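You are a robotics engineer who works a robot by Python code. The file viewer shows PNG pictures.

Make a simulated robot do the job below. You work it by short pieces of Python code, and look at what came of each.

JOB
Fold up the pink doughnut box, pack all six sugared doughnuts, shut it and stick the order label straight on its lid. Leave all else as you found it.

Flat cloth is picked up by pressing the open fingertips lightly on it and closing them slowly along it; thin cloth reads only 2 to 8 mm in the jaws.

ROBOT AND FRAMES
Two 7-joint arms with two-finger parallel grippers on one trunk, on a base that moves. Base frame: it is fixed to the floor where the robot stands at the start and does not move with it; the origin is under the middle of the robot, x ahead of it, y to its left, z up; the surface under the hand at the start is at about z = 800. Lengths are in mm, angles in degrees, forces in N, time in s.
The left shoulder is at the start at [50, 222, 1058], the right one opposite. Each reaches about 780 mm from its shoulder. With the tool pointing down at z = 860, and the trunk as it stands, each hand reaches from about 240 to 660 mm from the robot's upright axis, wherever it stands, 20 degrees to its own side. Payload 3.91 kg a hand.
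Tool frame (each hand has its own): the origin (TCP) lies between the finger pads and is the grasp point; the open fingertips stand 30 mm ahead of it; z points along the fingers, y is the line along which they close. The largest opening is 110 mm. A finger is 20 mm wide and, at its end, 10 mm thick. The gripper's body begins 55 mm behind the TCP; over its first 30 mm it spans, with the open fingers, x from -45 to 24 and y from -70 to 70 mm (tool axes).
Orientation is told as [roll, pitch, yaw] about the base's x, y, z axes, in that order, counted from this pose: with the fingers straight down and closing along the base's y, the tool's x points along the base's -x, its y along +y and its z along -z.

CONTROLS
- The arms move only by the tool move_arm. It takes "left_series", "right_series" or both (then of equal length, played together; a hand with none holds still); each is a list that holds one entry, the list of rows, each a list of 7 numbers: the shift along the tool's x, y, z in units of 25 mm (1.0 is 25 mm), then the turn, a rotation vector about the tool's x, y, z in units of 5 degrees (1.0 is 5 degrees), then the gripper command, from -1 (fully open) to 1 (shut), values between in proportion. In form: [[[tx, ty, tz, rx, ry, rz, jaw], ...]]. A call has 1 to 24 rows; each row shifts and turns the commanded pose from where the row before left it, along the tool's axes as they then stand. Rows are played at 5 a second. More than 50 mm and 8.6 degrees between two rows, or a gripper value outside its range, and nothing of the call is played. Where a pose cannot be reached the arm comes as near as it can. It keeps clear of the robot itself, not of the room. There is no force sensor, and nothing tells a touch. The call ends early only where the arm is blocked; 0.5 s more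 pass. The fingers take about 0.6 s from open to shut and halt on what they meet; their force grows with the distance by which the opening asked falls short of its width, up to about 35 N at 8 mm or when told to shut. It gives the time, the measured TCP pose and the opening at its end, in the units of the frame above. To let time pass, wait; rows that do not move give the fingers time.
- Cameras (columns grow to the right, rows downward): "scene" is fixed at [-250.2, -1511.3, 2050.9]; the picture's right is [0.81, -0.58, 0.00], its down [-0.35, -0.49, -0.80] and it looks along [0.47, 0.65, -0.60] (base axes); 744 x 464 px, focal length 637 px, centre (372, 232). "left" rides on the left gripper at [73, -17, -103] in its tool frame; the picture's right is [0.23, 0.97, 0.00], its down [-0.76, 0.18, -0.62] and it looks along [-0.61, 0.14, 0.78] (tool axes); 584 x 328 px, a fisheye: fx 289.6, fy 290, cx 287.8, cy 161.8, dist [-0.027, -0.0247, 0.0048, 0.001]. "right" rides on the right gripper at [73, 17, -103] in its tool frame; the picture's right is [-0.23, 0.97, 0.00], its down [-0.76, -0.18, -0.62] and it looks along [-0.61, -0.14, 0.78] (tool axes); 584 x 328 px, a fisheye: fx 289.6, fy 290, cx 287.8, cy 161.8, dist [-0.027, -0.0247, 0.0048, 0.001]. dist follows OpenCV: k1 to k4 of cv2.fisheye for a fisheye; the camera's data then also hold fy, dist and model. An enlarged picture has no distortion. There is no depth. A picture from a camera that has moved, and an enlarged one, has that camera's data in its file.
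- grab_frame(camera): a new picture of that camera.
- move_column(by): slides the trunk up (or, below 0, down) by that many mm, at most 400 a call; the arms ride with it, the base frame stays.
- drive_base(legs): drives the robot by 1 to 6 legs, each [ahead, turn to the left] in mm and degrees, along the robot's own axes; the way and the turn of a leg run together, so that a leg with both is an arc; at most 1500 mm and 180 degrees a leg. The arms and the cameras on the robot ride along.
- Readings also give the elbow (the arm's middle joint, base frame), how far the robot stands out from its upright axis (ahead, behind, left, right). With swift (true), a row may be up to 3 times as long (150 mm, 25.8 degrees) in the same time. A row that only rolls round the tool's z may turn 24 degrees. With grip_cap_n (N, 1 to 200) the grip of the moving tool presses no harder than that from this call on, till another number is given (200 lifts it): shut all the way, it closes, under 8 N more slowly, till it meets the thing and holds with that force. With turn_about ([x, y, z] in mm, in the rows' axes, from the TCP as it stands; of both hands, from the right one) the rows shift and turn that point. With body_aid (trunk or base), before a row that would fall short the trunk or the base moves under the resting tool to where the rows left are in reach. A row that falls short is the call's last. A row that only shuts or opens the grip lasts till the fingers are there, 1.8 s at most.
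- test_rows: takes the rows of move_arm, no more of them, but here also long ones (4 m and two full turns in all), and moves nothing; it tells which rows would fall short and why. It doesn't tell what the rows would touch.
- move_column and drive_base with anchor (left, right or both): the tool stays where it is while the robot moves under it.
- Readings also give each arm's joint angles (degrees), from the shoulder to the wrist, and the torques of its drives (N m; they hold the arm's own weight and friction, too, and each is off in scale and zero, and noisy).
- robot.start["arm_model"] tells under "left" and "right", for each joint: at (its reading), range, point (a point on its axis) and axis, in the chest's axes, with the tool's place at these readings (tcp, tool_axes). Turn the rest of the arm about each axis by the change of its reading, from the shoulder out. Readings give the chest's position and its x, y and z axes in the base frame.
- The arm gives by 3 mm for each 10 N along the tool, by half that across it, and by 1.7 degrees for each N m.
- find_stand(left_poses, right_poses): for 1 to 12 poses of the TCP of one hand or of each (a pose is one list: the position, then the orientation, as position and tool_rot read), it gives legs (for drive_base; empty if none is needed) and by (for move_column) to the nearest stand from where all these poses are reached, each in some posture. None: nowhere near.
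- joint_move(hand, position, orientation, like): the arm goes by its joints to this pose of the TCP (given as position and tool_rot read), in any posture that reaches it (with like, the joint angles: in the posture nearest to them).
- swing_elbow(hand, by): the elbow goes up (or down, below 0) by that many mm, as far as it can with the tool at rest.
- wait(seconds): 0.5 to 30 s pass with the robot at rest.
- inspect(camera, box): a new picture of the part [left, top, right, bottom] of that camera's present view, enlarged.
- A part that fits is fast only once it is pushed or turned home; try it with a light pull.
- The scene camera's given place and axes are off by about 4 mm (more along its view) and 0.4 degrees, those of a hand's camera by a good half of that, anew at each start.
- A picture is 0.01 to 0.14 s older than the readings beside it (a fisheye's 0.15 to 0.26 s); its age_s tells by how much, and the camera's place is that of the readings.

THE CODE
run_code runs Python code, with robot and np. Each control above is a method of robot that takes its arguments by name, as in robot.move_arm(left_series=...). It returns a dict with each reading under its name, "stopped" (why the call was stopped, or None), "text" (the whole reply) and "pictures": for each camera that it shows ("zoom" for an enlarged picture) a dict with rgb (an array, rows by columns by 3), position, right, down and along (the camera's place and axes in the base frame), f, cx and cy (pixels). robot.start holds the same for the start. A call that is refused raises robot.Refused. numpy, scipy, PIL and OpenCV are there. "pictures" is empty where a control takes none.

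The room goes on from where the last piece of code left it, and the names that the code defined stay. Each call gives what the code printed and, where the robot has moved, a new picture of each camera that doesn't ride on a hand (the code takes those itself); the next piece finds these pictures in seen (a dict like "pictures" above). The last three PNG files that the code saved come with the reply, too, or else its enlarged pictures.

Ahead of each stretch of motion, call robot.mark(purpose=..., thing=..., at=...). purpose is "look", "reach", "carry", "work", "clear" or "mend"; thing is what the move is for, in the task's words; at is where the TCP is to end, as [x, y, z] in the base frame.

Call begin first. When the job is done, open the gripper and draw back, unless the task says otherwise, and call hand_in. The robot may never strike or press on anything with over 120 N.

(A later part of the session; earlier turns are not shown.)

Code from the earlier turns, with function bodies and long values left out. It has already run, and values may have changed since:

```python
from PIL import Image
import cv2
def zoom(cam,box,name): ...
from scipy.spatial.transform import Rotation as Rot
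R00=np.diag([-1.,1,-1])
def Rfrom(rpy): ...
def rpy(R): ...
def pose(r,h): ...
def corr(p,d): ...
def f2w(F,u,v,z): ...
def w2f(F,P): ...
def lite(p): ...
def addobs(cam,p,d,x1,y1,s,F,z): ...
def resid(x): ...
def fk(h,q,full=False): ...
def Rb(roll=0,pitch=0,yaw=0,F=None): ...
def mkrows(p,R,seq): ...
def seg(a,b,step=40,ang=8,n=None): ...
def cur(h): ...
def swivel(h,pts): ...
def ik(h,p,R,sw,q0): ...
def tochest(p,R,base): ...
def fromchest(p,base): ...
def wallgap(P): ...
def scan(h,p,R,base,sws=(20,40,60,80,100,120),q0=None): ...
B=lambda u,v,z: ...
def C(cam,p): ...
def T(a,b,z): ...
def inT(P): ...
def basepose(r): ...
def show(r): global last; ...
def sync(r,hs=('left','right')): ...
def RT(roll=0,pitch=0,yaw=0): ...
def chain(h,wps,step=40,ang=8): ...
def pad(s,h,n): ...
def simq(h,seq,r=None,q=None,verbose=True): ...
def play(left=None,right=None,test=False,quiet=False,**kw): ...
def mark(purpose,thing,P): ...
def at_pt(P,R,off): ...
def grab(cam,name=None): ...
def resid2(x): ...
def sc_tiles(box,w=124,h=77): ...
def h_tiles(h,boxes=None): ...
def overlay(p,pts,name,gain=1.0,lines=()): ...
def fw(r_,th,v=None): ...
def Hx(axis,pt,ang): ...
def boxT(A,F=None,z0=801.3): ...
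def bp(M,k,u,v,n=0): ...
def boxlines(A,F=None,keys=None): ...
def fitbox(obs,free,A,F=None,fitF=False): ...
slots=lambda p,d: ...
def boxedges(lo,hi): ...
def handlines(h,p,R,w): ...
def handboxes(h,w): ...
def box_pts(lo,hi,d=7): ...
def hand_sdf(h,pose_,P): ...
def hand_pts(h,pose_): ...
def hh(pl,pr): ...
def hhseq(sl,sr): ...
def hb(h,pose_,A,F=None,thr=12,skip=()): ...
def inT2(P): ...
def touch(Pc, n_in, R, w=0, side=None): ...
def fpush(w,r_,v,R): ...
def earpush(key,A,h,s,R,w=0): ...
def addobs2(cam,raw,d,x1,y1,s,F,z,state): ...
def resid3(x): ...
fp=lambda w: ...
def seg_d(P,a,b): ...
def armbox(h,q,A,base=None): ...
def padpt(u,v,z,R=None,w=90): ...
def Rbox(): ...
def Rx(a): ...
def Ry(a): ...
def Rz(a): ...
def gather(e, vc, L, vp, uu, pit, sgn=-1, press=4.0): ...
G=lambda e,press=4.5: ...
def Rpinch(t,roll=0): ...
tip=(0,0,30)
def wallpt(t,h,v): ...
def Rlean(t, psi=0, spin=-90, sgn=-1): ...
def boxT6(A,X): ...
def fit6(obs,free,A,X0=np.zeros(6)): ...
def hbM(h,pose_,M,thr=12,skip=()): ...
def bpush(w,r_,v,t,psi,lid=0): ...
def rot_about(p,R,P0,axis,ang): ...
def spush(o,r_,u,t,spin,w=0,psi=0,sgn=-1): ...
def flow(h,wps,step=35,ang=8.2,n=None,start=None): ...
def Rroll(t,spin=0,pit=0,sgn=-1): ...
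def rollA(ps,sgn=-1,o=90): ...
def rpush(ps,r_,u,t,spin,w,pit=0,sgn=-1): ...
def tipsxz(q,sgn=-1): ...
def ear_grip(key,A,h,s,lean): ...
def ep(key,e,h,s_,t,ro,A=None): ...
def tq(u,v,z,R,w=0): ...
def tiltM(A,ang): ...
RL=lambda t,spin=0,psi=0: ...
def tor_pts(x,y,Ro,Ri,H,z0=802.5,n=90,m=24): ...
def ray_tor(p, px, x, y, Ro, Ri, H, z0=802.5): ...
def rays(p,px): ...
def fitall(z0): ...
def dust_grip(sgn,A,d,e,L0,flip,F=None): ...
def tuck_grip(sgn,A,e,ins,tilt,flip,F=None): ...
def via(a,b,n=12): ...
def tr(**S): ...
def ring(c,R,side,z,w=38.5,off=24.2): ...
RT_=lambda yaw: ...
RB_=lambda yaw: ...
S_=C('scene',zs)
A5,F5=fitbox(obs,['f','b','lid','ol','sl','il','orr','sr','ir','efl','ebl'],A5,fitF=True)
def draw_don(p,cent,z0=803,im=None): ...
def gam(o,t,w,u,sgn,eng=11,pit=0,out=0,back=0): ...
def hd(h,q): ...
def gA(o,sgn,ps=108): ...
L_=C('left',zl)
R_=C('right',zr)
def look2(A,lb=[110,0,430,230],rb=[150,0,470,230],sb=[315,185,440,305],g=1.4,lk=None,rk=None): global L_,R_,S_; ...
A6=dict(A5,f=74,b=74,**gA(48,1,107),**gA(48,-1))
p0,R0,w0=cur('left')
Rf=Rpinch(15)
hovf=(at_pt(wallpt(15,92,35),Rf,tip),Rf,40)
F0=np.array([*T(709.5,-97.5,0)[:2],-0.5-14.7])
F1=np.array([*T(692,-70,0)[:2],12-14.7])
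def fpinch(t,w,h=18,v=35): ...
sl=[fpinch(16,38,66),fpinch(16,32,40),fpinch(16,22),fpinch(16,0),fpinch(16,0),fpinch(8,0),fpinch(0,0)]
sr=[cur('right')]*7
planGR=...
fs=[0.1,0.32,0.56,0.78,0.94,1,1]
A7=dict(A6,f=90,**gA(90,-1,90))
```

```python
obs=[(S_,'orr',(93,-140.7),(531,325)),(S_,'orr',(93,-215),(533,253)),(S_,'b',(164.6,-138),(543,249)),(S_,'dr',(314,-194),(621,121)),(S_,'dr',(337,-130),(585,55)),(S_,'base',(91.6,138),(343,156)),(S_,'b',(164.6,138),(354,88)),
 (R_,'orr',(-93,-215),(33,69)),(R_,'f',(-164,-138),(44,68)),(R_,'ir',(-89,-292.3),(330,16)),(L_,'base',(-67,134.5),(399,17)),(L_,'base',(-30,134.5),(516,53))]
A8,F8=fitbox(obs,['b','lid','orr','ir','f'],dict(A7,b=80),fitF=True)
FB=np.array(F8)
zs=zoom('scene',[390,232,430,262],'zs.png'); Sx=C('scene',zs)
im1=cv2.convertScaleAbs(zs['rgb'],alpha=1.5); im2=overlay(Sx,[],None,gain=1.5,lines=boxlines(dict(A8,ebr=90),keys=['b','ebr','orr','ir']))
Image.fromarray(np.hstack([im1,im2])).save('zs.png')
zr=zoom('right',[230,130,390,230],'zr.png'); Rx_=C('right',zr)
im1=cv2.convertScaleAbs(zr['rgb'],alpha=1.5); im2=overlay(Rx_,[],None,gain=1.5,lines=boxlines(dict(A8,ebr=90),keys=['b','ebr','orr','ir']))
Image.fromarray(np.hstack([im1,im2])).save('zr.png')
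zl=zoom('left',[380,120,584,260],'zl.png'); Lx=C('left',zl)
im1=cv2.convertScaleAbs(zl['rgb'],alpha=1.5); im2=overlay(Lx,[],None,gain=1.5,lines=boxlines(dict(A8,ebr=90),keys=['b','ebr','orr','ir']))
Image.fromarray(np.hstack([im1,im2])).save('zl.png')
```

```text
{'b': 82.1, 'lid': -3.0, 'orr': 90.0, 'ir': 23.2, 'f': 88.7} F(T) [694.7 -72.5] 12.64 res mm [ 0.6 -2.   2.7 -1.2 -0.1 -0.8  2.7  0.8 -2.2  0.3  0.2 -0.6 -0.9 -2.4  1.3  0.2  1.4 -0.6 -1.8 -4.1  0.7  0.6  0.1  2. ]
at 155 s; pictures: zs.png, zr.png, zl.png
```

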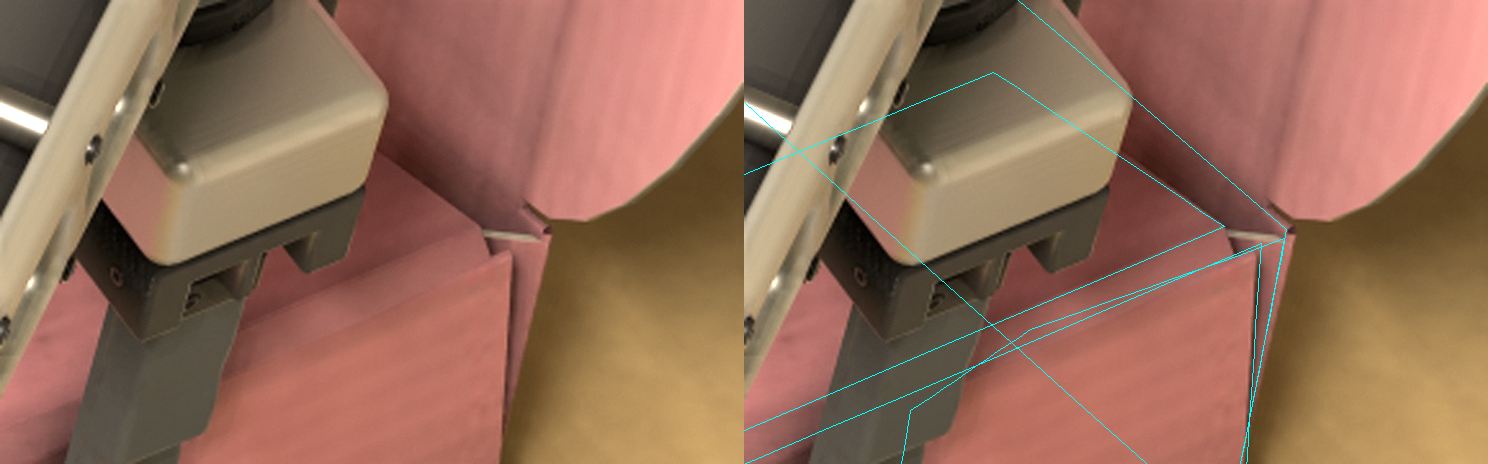

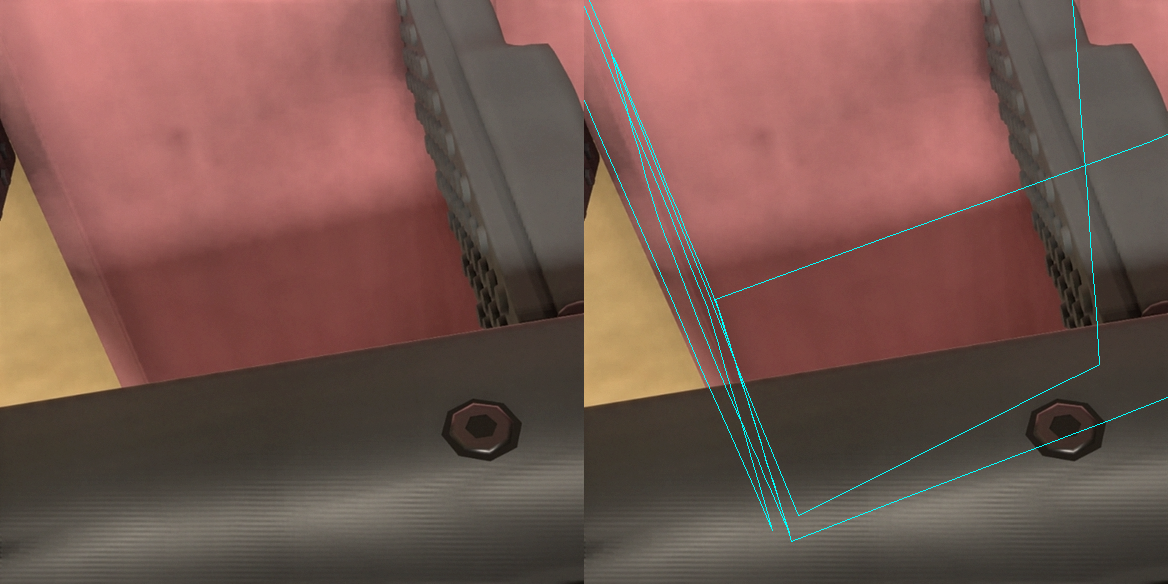

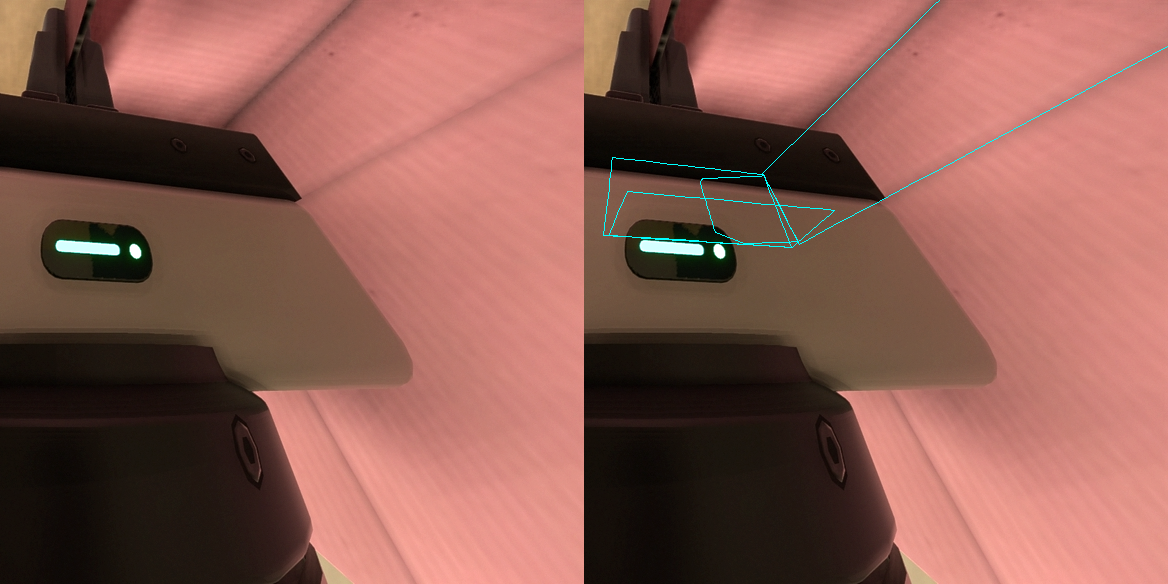

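```python
A7=dict(A8,f=86,ebr=130,**gA(90,-1,95)); A7.update(gA(49,1,107))
p0,R0,_=cur('left')
pg,Rg=dust_grip(1,A7,62,10,70,0); pre=(pg-Rg[:,2]*62,Rg,44)
Rm=R0@Rot.from_rotvec(Rot.from_matrix(R0.T@Rg).as_rotvec()*0.55).as_matrix()
sl=[(p0,R0,24)]*2
sl+=flow('left',[(p0+[0,0,72],R0,34),(B(-10,185,962),Rm,44),pre],step=40,start=sl[-1])
for q in sl: print(np.round(inT(q[0])),hb('left',q,A7,thr=14),round(hh(q,cur('right'))[0]))
sr=[gam(90,15,63,-5,-1,17)]; print(tipsxz(sr[0]),inT(sr[0][0]).round(1))
play(left=sl,right=sr,test=True)
mark('mend','back wall of the doughnut box (by the left dust flap)',pre[0])
play(left=sl,right=sr)
look2(A7,lb=[130,0,450,230],lk=['base','b','lid','dl','ebl','il'],sb=[310,150,450,305])
```

```text
[595. -55. 849.] [('tip+', 'f', 10.2), ('tip-', 'f', 8.9), ('fin+', 'f', 12.3), ('fin-', 'f', 7.2)] 81
[595. -55. 849.] [('tip+', 'f', 10.2), ('tip-', 'f', 8.9), ('fin+', 'f', 12.3), ('fin-', 'f', 7.2)] 81
[595. -55. 887.] [('tip-', 'f', 9.8)] 81
[596. -52. 922.] [] 88
[606. -19. 930.] [] 122
[616.  13. 938.] [] 153
[626.  45. 947.] [] 179
[636.  77. 955.] [] 207
[647. 107. 962.] [] 232
[676. 124. 963.] [] 241
[704. 141. 964.] [] 252
[733. 158. 965.] [('tip+', 'dl', -2.9)] 265
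[762. 175. 965.] [] 282
[array([59.6, 73.7]), array([-1.3, 57.4])] [ 715.9 -190.1  895.8]
 sim left qmin [ 60.   6. -98.  50.  73. -88. -79.] qmax [ 80.  49. -57. 107. 132. -64.   2.] elbow b [220. 401.] end elbow [ 447.  344. 1060.] sw 66 err 0.1
 sim right qmin [  41.   38.  -38.   96. -114.   99. -146.] qmax [  41.   38.  -38.   96. -114.   99. -146.] elbow b [-420. -420.] end elbow [ 515. -420. 1006.] sw 52 err 0.0
13 rows; every row is in reach
t 158.3 stopped None base [ 206.8 -123.    -5.3 1178.8]
  left T [761.5 172.9 966.1] rot [-29.  -67.5 -65.1] w 43.5 | err T [-0.1 -1.7  0.7] [-0.1 -0.2 -0.1] | q [ 59.  32. -55.  51. 130. -79. -78.] elbow [ 446.  342. 1058.]
  right T [ 717.9 -189.   899.5] rot [15.1 -0.4 -2.2] w 63.0 | err T [2.  1.  3.7] [ 0.1 -0.4 -0.1] | q [  41.   38.  -38.   95. -114.   99. -146.] elbow [ 516. -418. 1009.]
at 158 s; pictures: scene, zl.png, zr.png, zs.png
```

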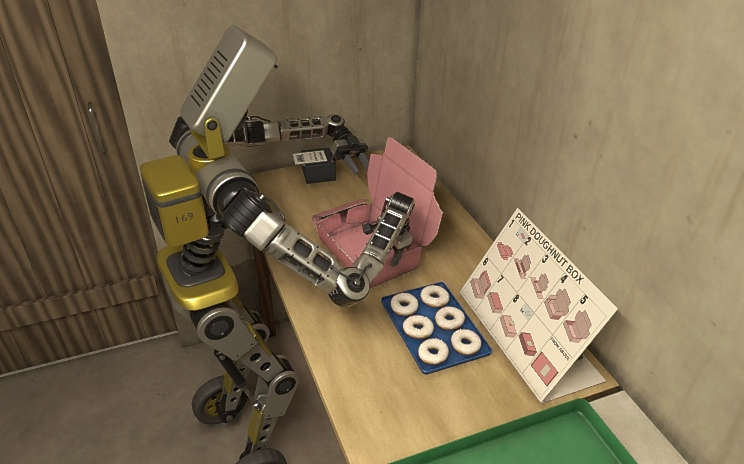

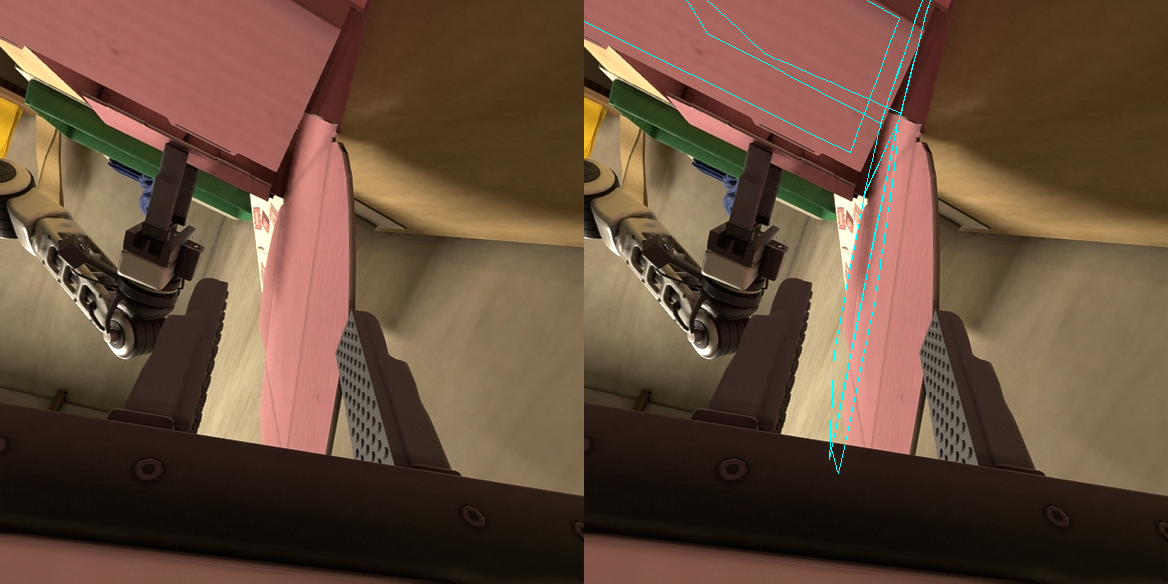

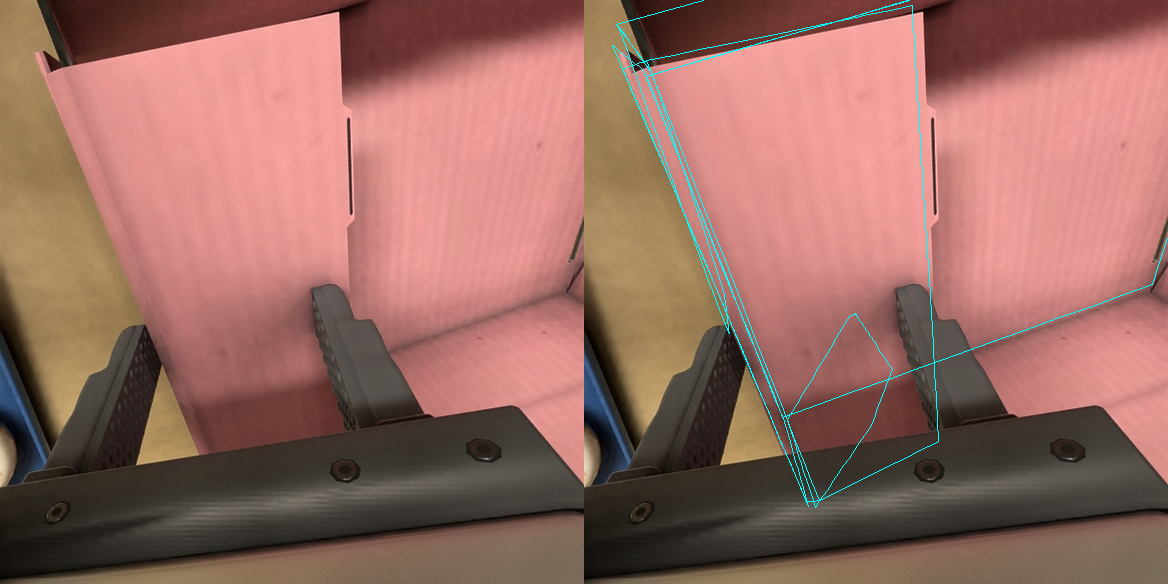

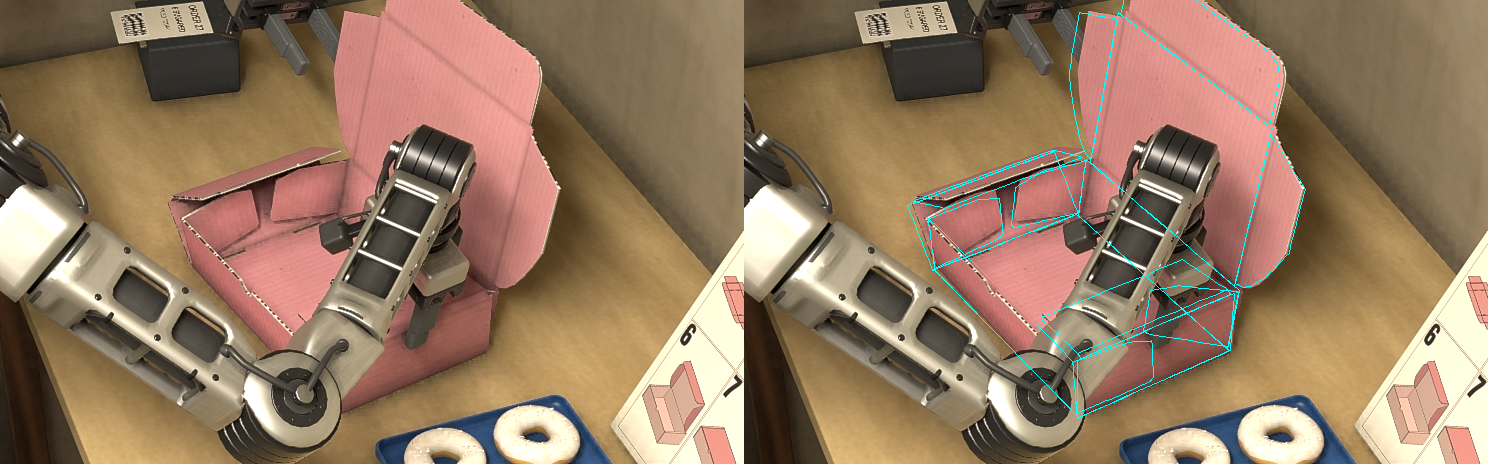

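```python
obs=[(S_,'orr',(93,-140.7),(489,350)),(S_,'b',(164.6,-138),(498,291)),(S_,'dr',(314,-194),(559,188)),(S_,'dr',(337,-130),(532,128)),(S_,'dl',(314,194),(344,13)),(S_,'dl',(337,130),(380,17)),
 (S_,'f',(-164,138),(181,216)),(S_,'ol',(-93,215),(169,199)),(S_,'il',(89,292.3),(346,151)),
 (R_,'orr',(-93,-215),(37,53)),(R_,'base',(91.6,138),(566,292)),(R_,'ir',(-89,-292.3),(339,13)),
 (L_,'b',(164.6,138),(337,124)),(L_,'il',(89,292.3),(280,170)),(L_,'il',(89,221.5),(339,28)),(L_,'dl',(243,194),(352,290))]
A8,F8=fitbox(obs,['b','lid','dl','ol','il','ir','f'],A7,fitF=True)
FB=np.array(F8)
overlay(L_,[],'zl.png',gain=1.4,lines=boxlines(A8,keys=['base','b','lid','dl','il']))
pg,Rg=dust_grip(1,A8,62,10,70,0); p0,R0,_=cur('left'); print(np.round(R0.T@(pg-p0),1),np.degrees(Rot.from_matrix(R0.T@Rg).as_rotvec()).round(1)); print(hb('left',cur('left'),A8,thr=15))
```

```text
{'b': 79.7, 'lid': -0.0, 'dl': -7.1, 'ol': 49.6, 'il': 31.6, 'ir': 24.7, 'f': 80.3} F(T) [698.7 -69.3] 11.86 res mm [-1.6 -1.5  0.9 -3.2  4.  -0.9 -2.3  4.9  4.7 -3.6 -1.5 -0.6  0.3  0.6 -1.3  2.  -1.8 -0.9  4.1  1.4 -2.2  0.8 -1.2 -3.  -1.   1.5  0.8 -1.  -2.
  1.  -7.7 12.6]
[-1.3 13.8 61.2] [7.2 0.2 3.2]
[('tip+', 'dl', 3.5)]
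at 158 s; pictures: zl.png
```

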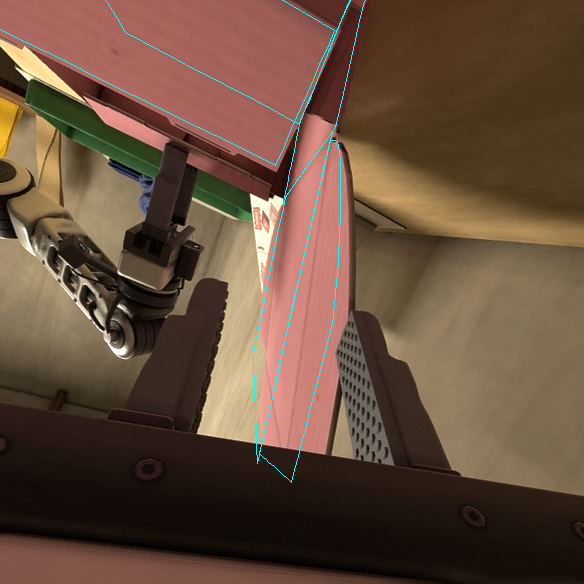

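```python
A8=dict(A8,dl=-3,b=79,lid=-1)
pg,Rg=dust_grip(1,A8,62,12,70,0); print(np.round(R0.T@(pg-p0),1))
sl=[(p0-R0[:,2]*5,R0,60),(pg-Rg[:,2]*60,Rg,64),(pg-Rg[:,2]*30,Rg,60),(pg,Rg,44)]
print([hb('left',q,A8,thr=12) for q in sl])
mark('mend','back wall of the doughnut box (by the left dust flap)',pg)
play(left=sl)
look2(A8,lb=[130,0,450,230],lk=['base','b','lid','dl','ebl','il'],sb=[310,150,450,305])
```

```text
[-0.4 14.2 59.2]
[[], [], [], []]
t 159.6 stopped None base [ 206.8 -122.9   -5.3 1178.4]
  left T [782.9 122.  944. ] rot [-32.5 -67.  -65.1] w 43.8 | err T [-0.8 -0.4  0.8] [0.3 0.1 0.3] | q [ 63.  21. -59.  37. 130. -81. -83.] elbow [ 484.  295. 1059.]
  right T [ 717.7 -188.9  899.1] rot [15.1 -0.4 -2.2] w 63.0 | err T [1.8 1.2 3.3] [ 0.1 -0.4 -0.1] | q [  41.   38.  -38.   95. -114.   99. -146.] elbow [ 516. -418. 1009.]
at 160 s; pictures: scene, zl.png, zr.png, zs.png
```

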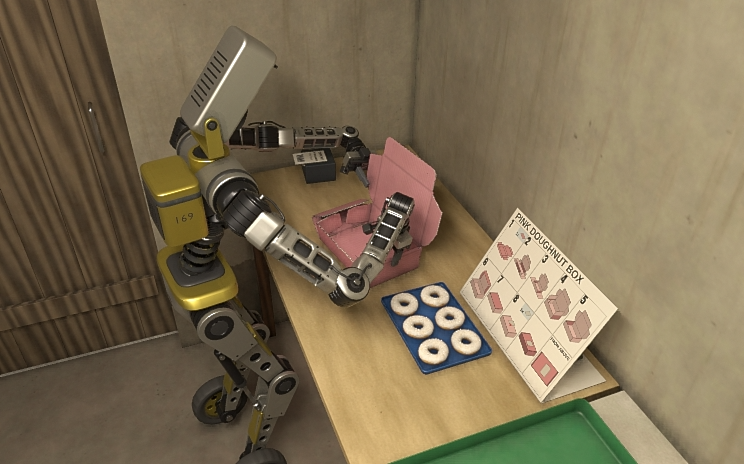

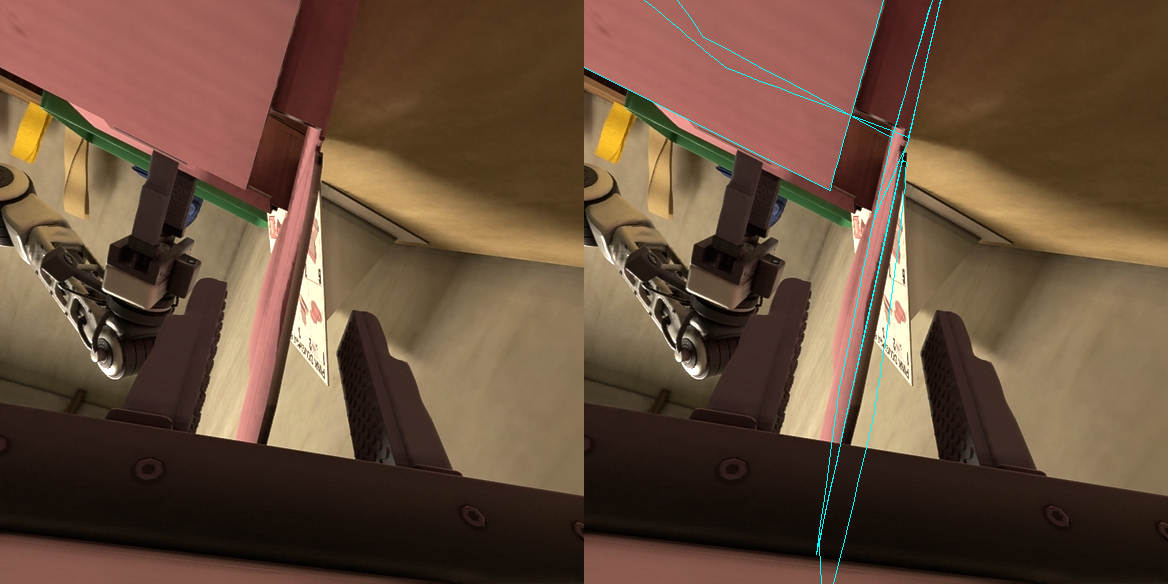

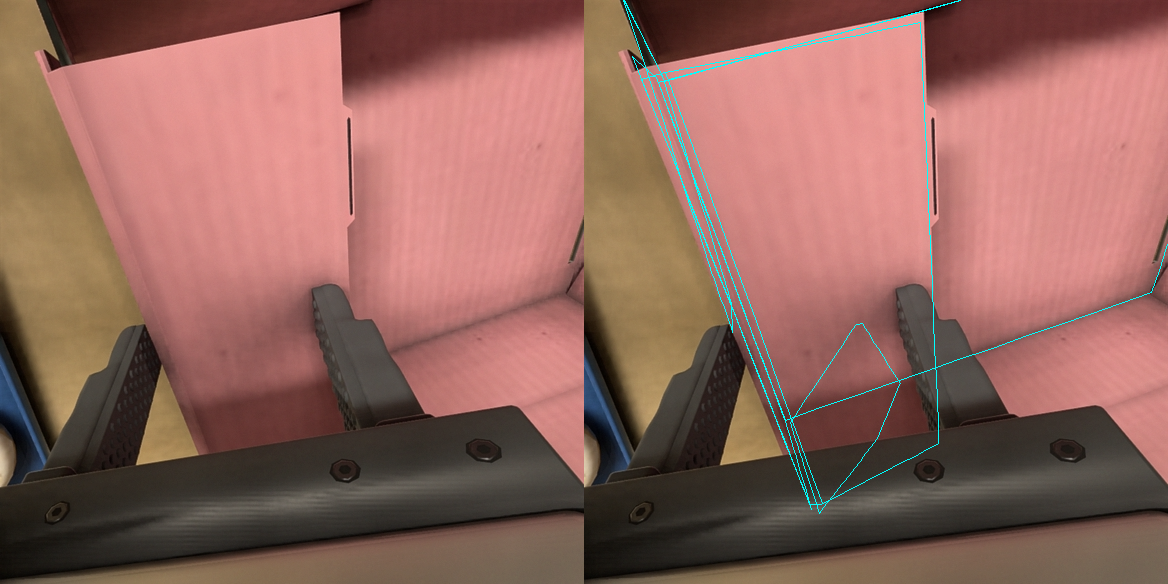

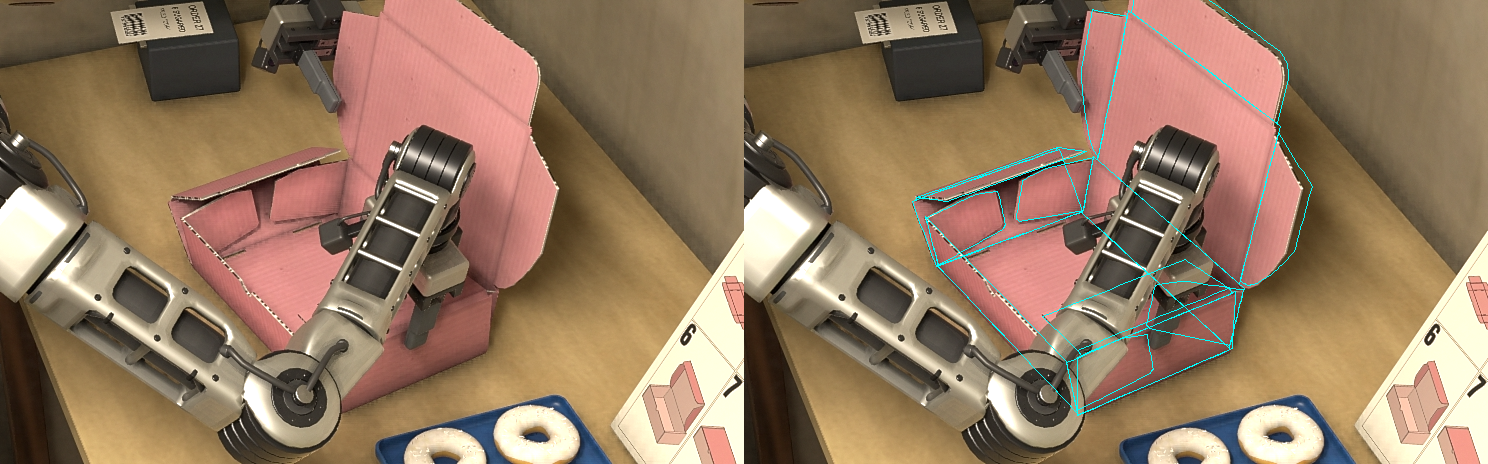

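```python
pg=pg-Rg[:,1]*1.5
P0=B(91.6,0,801.3); ax=Rbox()[:,1]
arc=[rot_about(pg,Rg,P0,ax,-a)+(0,) for a in (4,8,12)]
sl=[(pg,Rg,0)]*3+arc+[arc[-1]]
pr0,Rr0,wr=cur('right'); sr=[cur('right')]*3+[(pr0+[0,0,2],Rr0,wr)]
mark('mend','back wall of the doughnut box (by the left dust flap)',arc[-1][0])
play(left=sl,right=sr)
A8=dict(A8,b=90,ebr=90,dl=0,lid=0)
zs=zoom('scene',[385,232,425,262],'zs.png'); Sx=C('scene',zs)
im1=cv2.convertScaleAbs(zs['rgb'],alpha=1.5); im2=overlay(Sx,[],None,gain=1.5,lines=boxlines(A8,keys=['b','ebr','orr','ir']))
Image.fromarray(np.hstack([im1,im2])).save('zs.png')
zl=zoom('left',[180,50,320,150],'zl.png'); Lx=C('left',zl)
im1=cv2.convertScaleAbs(zl['rgb'],alpha=1.8); im2=overlay(Lx,[],None,gain=1.8,lines=boxlines(A8,keys=['b','ebr','orr','ir']))
Image.fromarray(np.hstack([im1,im2])).save('zl.png')
zr=zoom('right',[150,0,470,230],'zr.png'); R_=C('right',zr)
Image.fromarray(np.hstack([cv2.convertScaleAbs(zr['rgb'],alpha=1.4),overlay(R_,[],None,gain=1.4,lines=boxlines(A8,keys=['orr','ir','sr','base','f','b']))])).save('zr.png')
```

```text
t 161.3 stopped None base [ 207.  -123.2   -5.3 1178.4]
  left T [751.8 116.3 947.2] rot [  0.5 -69.8 -96.1] w 2.2 | err T [-0.9  0.3  0.7] [ 0.2 -0.2  0.2] | q [ 55.  32. -56.  62. 128. -69. -85.] elbow [ 439.  339. 1038.]
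  right T [ 717.9 -190.7  897.8] rot [14.7  0.  -2.1] w 62.7 | err T [ 2.  -0.6 -0. ] [-0.3  0.  -0. ] | q [  41.   38.  -38.   95. -114.   99. -146.] elbow [ 516. -419. 1008.]
at 161 s; pictures: scene, zs.png, zl.png, zr.png
```

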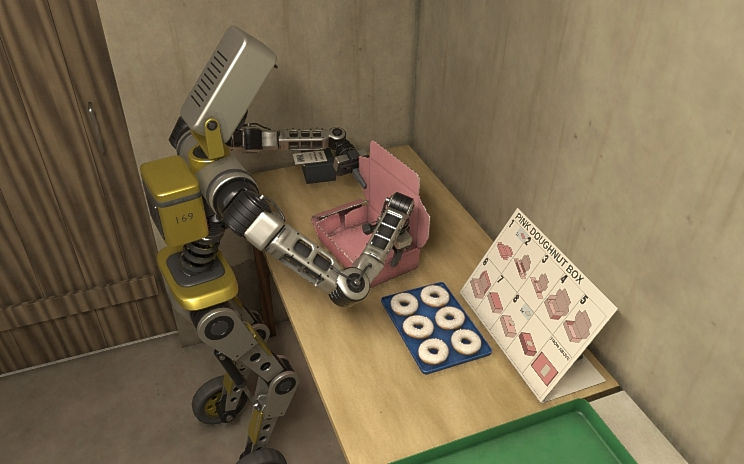

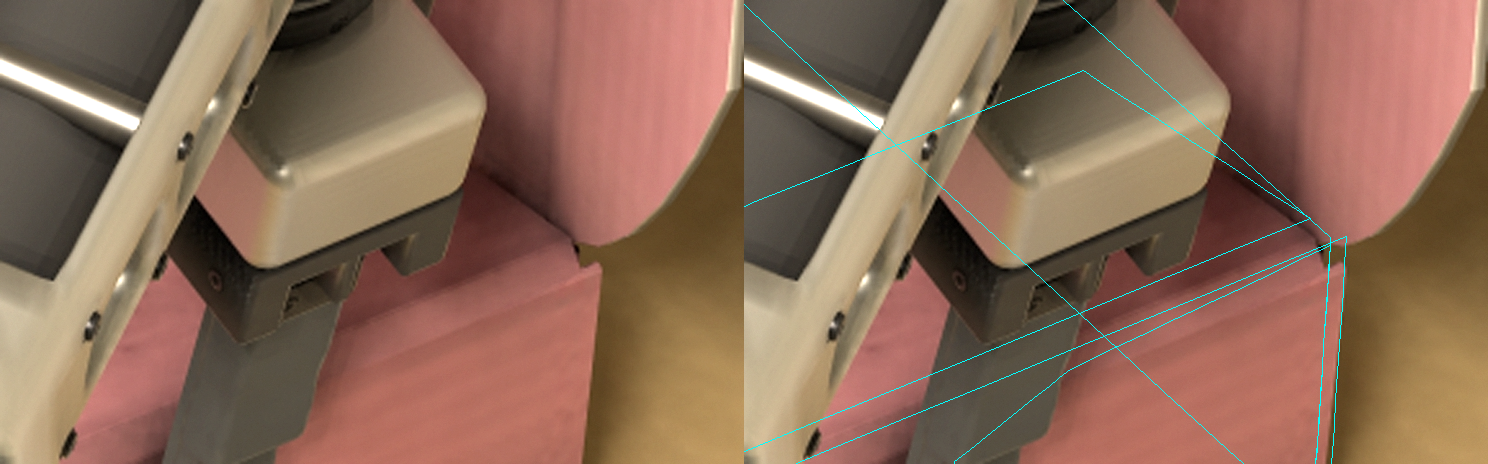

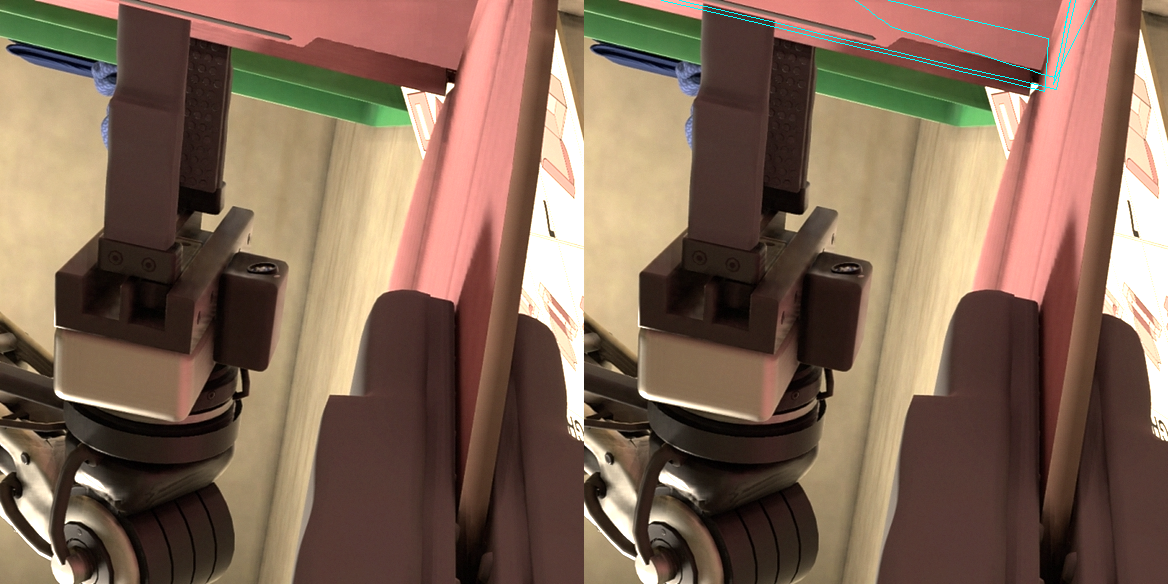

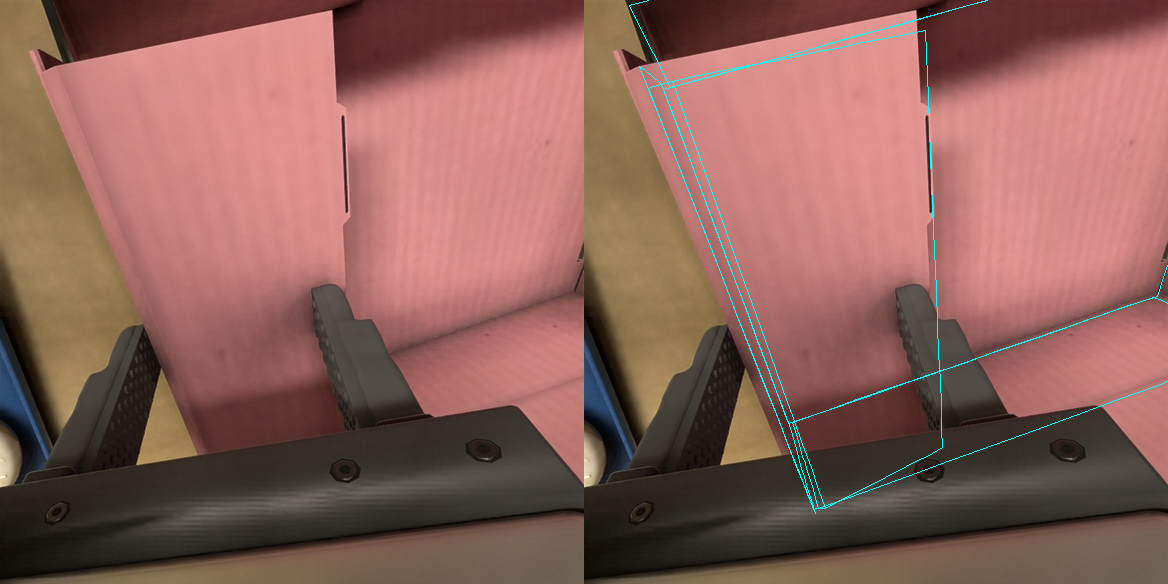

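```python
obs=[(Sx,'orr',(93,-215),(600,266)),(R_,'orr',(-93,-215),(31,51)),(R_,'base',(91.6,138),(574,296)),(R_,'ir',(-89,-292.3),(332,11))]
zs=zoom('scene',[310,180,440,305],'zs.png'); S_=C('scene',zs)
A9=dict(A8,f=87,**rollA(180)); 
def doorstop(sgn,u,t,spin,pit,push=0,z=804,A=None):
    # closed fingertips of the far hand at the foot of the inner wall on side sgn, leaning into the box
    R=Rbox()@Rx(sgn*t)@Ry(pit)@Rz(spin)@R00
    cs=np.array([[x,y,30] for x in (-10,10) for y in (-10,10)])@R.T; vd=sgn*Rbox()[:,1]
    p=B(u,sgn*(132.9+push),z)-np.array(tip)@R.T
    p=p+vd*((np.array(tip)@R.T)@vd-(cs@vd).max()); p[2]=z-cs[:,2].min()
    return (p,R,0)
res=[]
for up,zp in ((35,852),(25,852),(35,862),(-40,852)):
    qr=(B(up,-137.4,zp),Rroll(0,0,0),9)
    for ud in ((-35,-25,-15,-5) if up>0 else (0,10,20)):
        for t in (35,42,50):
            for spin in (-90,-60,-30,0,25,50):
                for pit in (-12,0,12):
                    q=doorstop(-1,ud,t,spin,pit); c=hb('left',q,A9,thr=30,skip=('ir','sr','orr','efr','ebr'))
                    m=min([x[2] for x in c if not (x[0].startswith('tip') and x[1] in('base','table')) and not (x[0].startswith('fin') and x[1] in('base','table'))]+[30])
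                    if m>8: res.append((round(min(m,hh(q,qr)[0]),1),up,zp,ud,t,spin,pit,m))
res.sort(reverse=True)
for ud in (-35,-25,-15,-5,0,10,20): print([r for r in res if r[3]==ud][:4])
overlay(S_,[],'zs.png',gain=1.3,lines=boxlines(A8))
```

```text
[(19.2, 35, 862, -35, 50, 0, 0, 19.2), (19.2, 35, 852, -35, 50, 0, 0, 19.2), (18.1, 35, 862, -35, 42, 0, 0, 30), (12.0, 25, 852, -35, 50, 0, 0, 19.2)]
[(17.5, 35, 862, -25, 42, 0, -12, 17.5), (17.5, 35, 852, -25, 42, 0, -12, 17.5), (14.7, 25, 852, -25, 42, 0, -12, 17.5), (13.3, 35, 862, -25, 42, -90, 0, 13.3)]
[(18.3, 35, 862, -15, 42, 0, -12, 21.3), (14.7, 35, 852, -15, 42, 0, -12, 21.3), (12.2, 35, 862, -15, 50, 0, -12, 12.2), (12.2, 35, 852, -15, 50, 0, -12, 12.2)]
[(10.8, 35, 862, -5, 42, 0, -12, 19.4), (10.2, 35, 862, -5, 42, -90, -12, 10.2), (10.2, 35, 852, -5, 42, 0, -12, 19.4), (9.7, 35, 862, -5, 50, 0, -12, 9.7)]
[(9.2, -40, 852, 0, 50, 25, 0, 20.3), (4.1, -40, 852, 0, 50, -90, 0, 13.6), (2.5, -40, 852, 0, 50, 50, 0, 25.7), (1.5, -40, 852, 0, 50, -90, -12, 8.9)]
[(6.8, -40, 852, 10, 50, 25, 0, 20.3), (6.5, -40, 852, 10, 50, -90, 0, 13.6), (5.0, -40, 852, 10, 42, -90, 0, 25.3), (2.5, -40, 852, 10, 50, 50, 0, 22.7)]
[(13.6, -40, 852, 20, 50, -90, 0, 13.6), (12.0, -40, 852, 20, 50, 0, 0, 21.6), (12.0, -40, 852, 20, 42, 0, 0, 24.3), (8.4, -40, 852, 20, 42, -90, 0, 15.3)]
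at 161 s; pictures: zs.png
```

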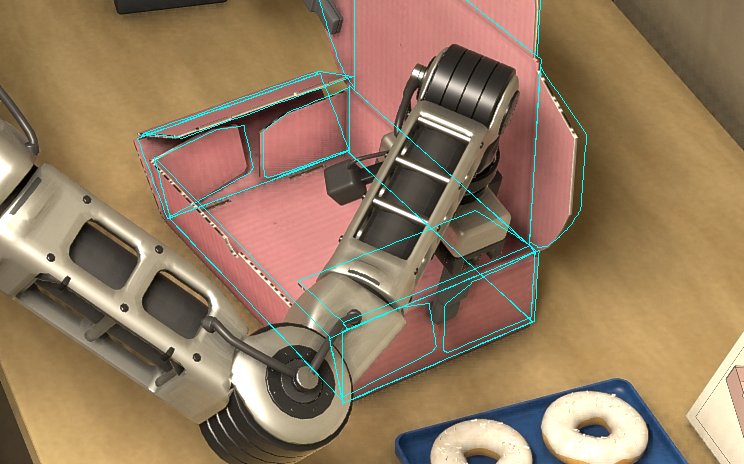

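```python
obs+=[(S_,'orr',(93,-140.7),(531,324)),(S_,'f',(-164,138),(151,160)),(S_,'ol',(-93,215),(136,137)),(S_,'base',(91.6,138),(348,151))]
Af,Ff=fitbox(obs,['f','orr','ir','ol'],A8,fitF=True); FB=np.array(Ff)
print(tipsxz(cur('right')))
planR4=[(110,55,2,12,0,64,-4),(124,56,10,8,0,57,-4),(138,57,18,5,0,48,-4),(151,58,25,2,0,38,-3),(163,58,30,0,0,27,-2)]
SR=[rpush(*a) for a in planR4]
for a,q in zip(planR4,SR): print(a,np.round(w2f(FB,q[0]),1),tipsxz(q),hb('right',q,dict(A8,**rollA(a[0])),thr=14,skip=('ir','orr','sr','efr','ebr')))
play(right=SR,test=True)
mark('mend','right inner wall of the doughnut box',SR[1][0])
play(right=chain('right',[SR[0]+(2,),SR[1]+(1,)]))
look2(dict(A8,**rollA(124)),lb=[130,0,450,230],lk=['base','b','lid','dl','ir'],sb=[310,150,450,305])
```

```text
{'f': 78.2, 'orr': 85.0, 'ir': 28.4, 'ol': 49.2} F(T) [696.7 -68. ] 11.37 res mm [ 1.1 -1.6  0.6  1.7 -3.1 -0.2 -1.1 -2.5 -0.7 -2.2 -1.3 -2.4 -0.3 -0.6 -0.3  1. ]
[array([55.4, 75.7]), array([-5.4, 59.4])]
(110, 55, 2, 12, 0, 64, -4) [   3.6 -119.9  881.4] [array([58.3, 57.4]), array([-4.3, 44.1])] []
(124, 56, 10, 8, 0, 57, -4) [  11.2 -119.4  871.6] [array([53.7, 44.7]), array([-2.8, 36.7])] []
(138, 57, 18, 5, 0, 48, -4) [  18.6 -121.4  862.3] [array([45.8, 33.3]), array([-2. , 29.1])] []
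(151, 58, 25, 2, 0, 38, -3) [  25.  -124.8  855. ] [array([35.9, 24.4]), array([-2.1, 23.1])] []
(163, 58, 30, 0, 0, 27, -2) [  29.6 -129.4  850.6] [array([24.8, 19.3]), array([-2.2, 19.3])] []
 sim right qmin [  40.   31.  -48.   85. -129.   95. -145.] qmax [  46.   37.  -40.   97. -120.   98. -143.] elbow b [-417. -386.] end elbow [ 535. -386. 1006.] sw 55 err 0.0
5 rows; every row is in reach
t 162.4 stopped None base [ 206.7 -123.1   -5.3 1178.4]
  left T [751.8 116.5 947.3] rot [  0.5 -70.  -96.1] w 2.2 | err T [-0.9  0.5  0.8] [-0.  -0.2  0.2] | q [ 55.  32. -56.  61. 128. -69. -85.] elbow [ 439.  339. 1038.]
  right T [ 733.1 -183.6  872.7] rot [ 7.8 -4.  -3.9] w 57.3 | err T [ 1.8 -0.7  1.1] [-0.2 -0.  -0. ] | q [  42.   36.  -43.   94. -123.   96. -144.] elbow [ 519. -410. 1002.]
at 162 s; pictures: scene, zl.png, zr.png, zs.png
```

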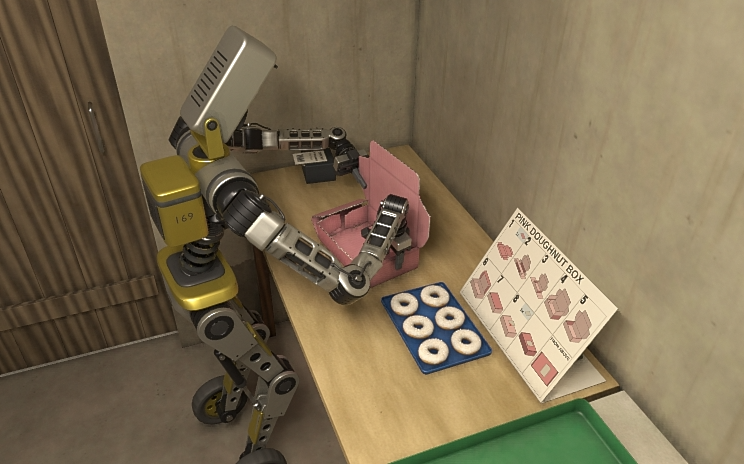

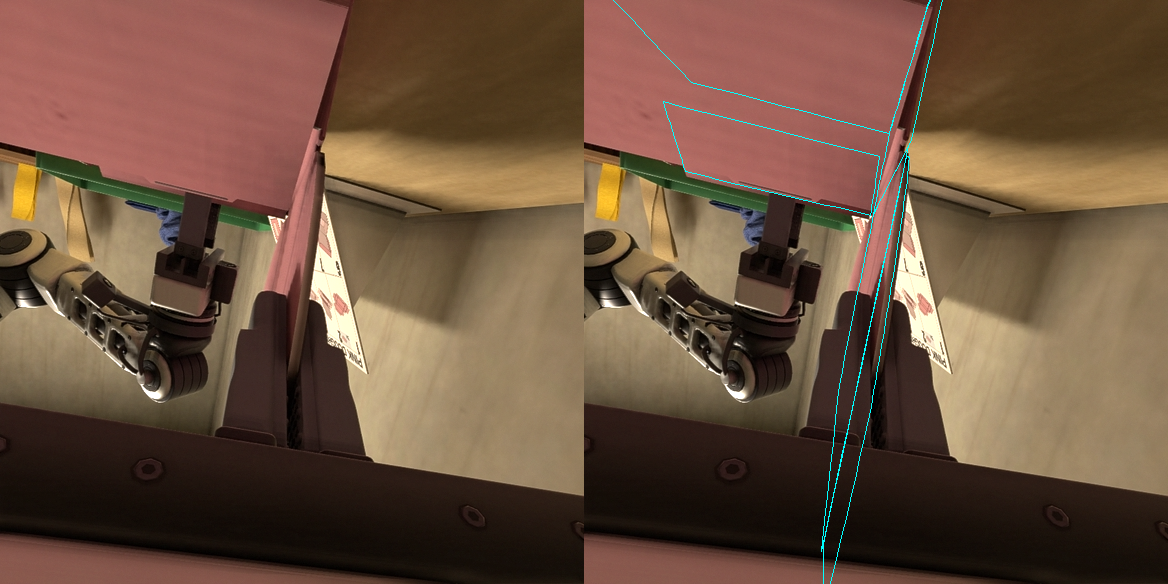

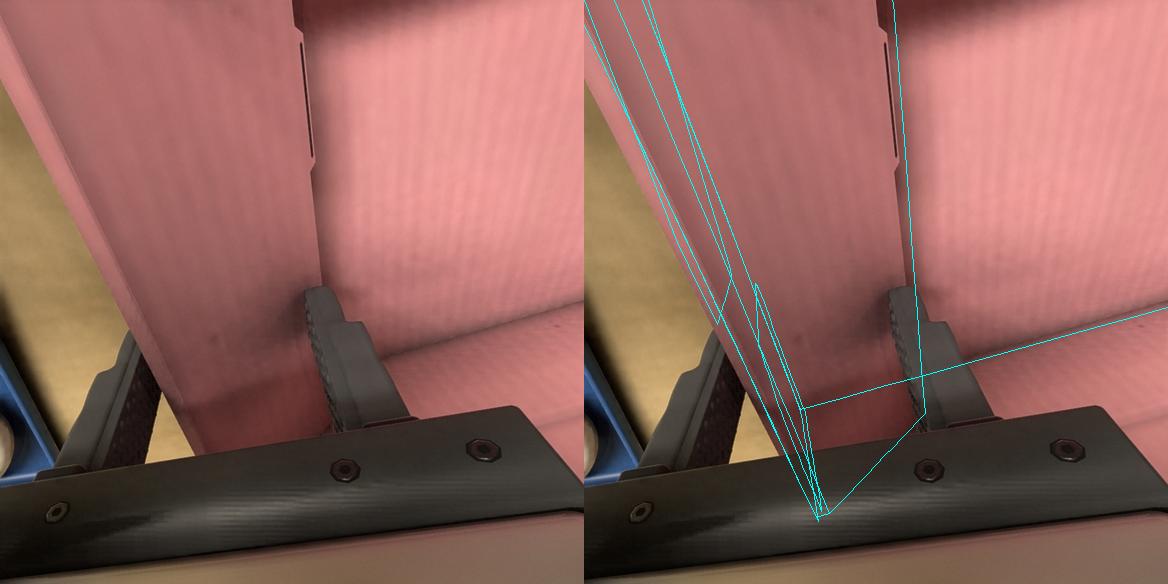

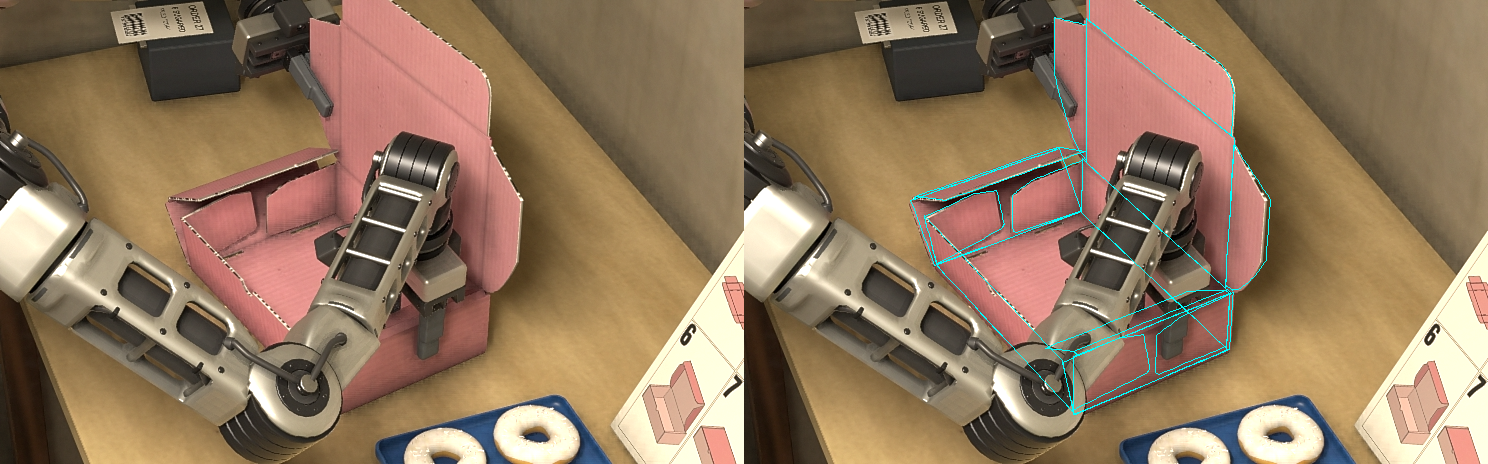

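```python
z2=zoom('right',[110,0,410,60],'z2.png'); Rx_=C('right',z2)
A9=dict(A8,f=80,efr=90,orr=88,sr=75,ir=50)
Image.fromarray(np.hstack([cv2.convertScaleAbs(z2['rgb'],alpha=1.5),overlay(Rx_,[],None,gain=1.5,lines=boxlines(A9,keys=['orr','ir','sr','efr','f']))])).save('z2.png')
z3=zoom('right',[110,0,230,20],'z3.png'); Image.fromarray(cv2.convertScaleAbs(z3['rgb'],alpha=1.5)).save('z3.png')
zs=zoom('scene',[390,232,430,262],'zs.png')
```

```text
at 162 s; pictures: z2.png, z3.png, zs.png
```

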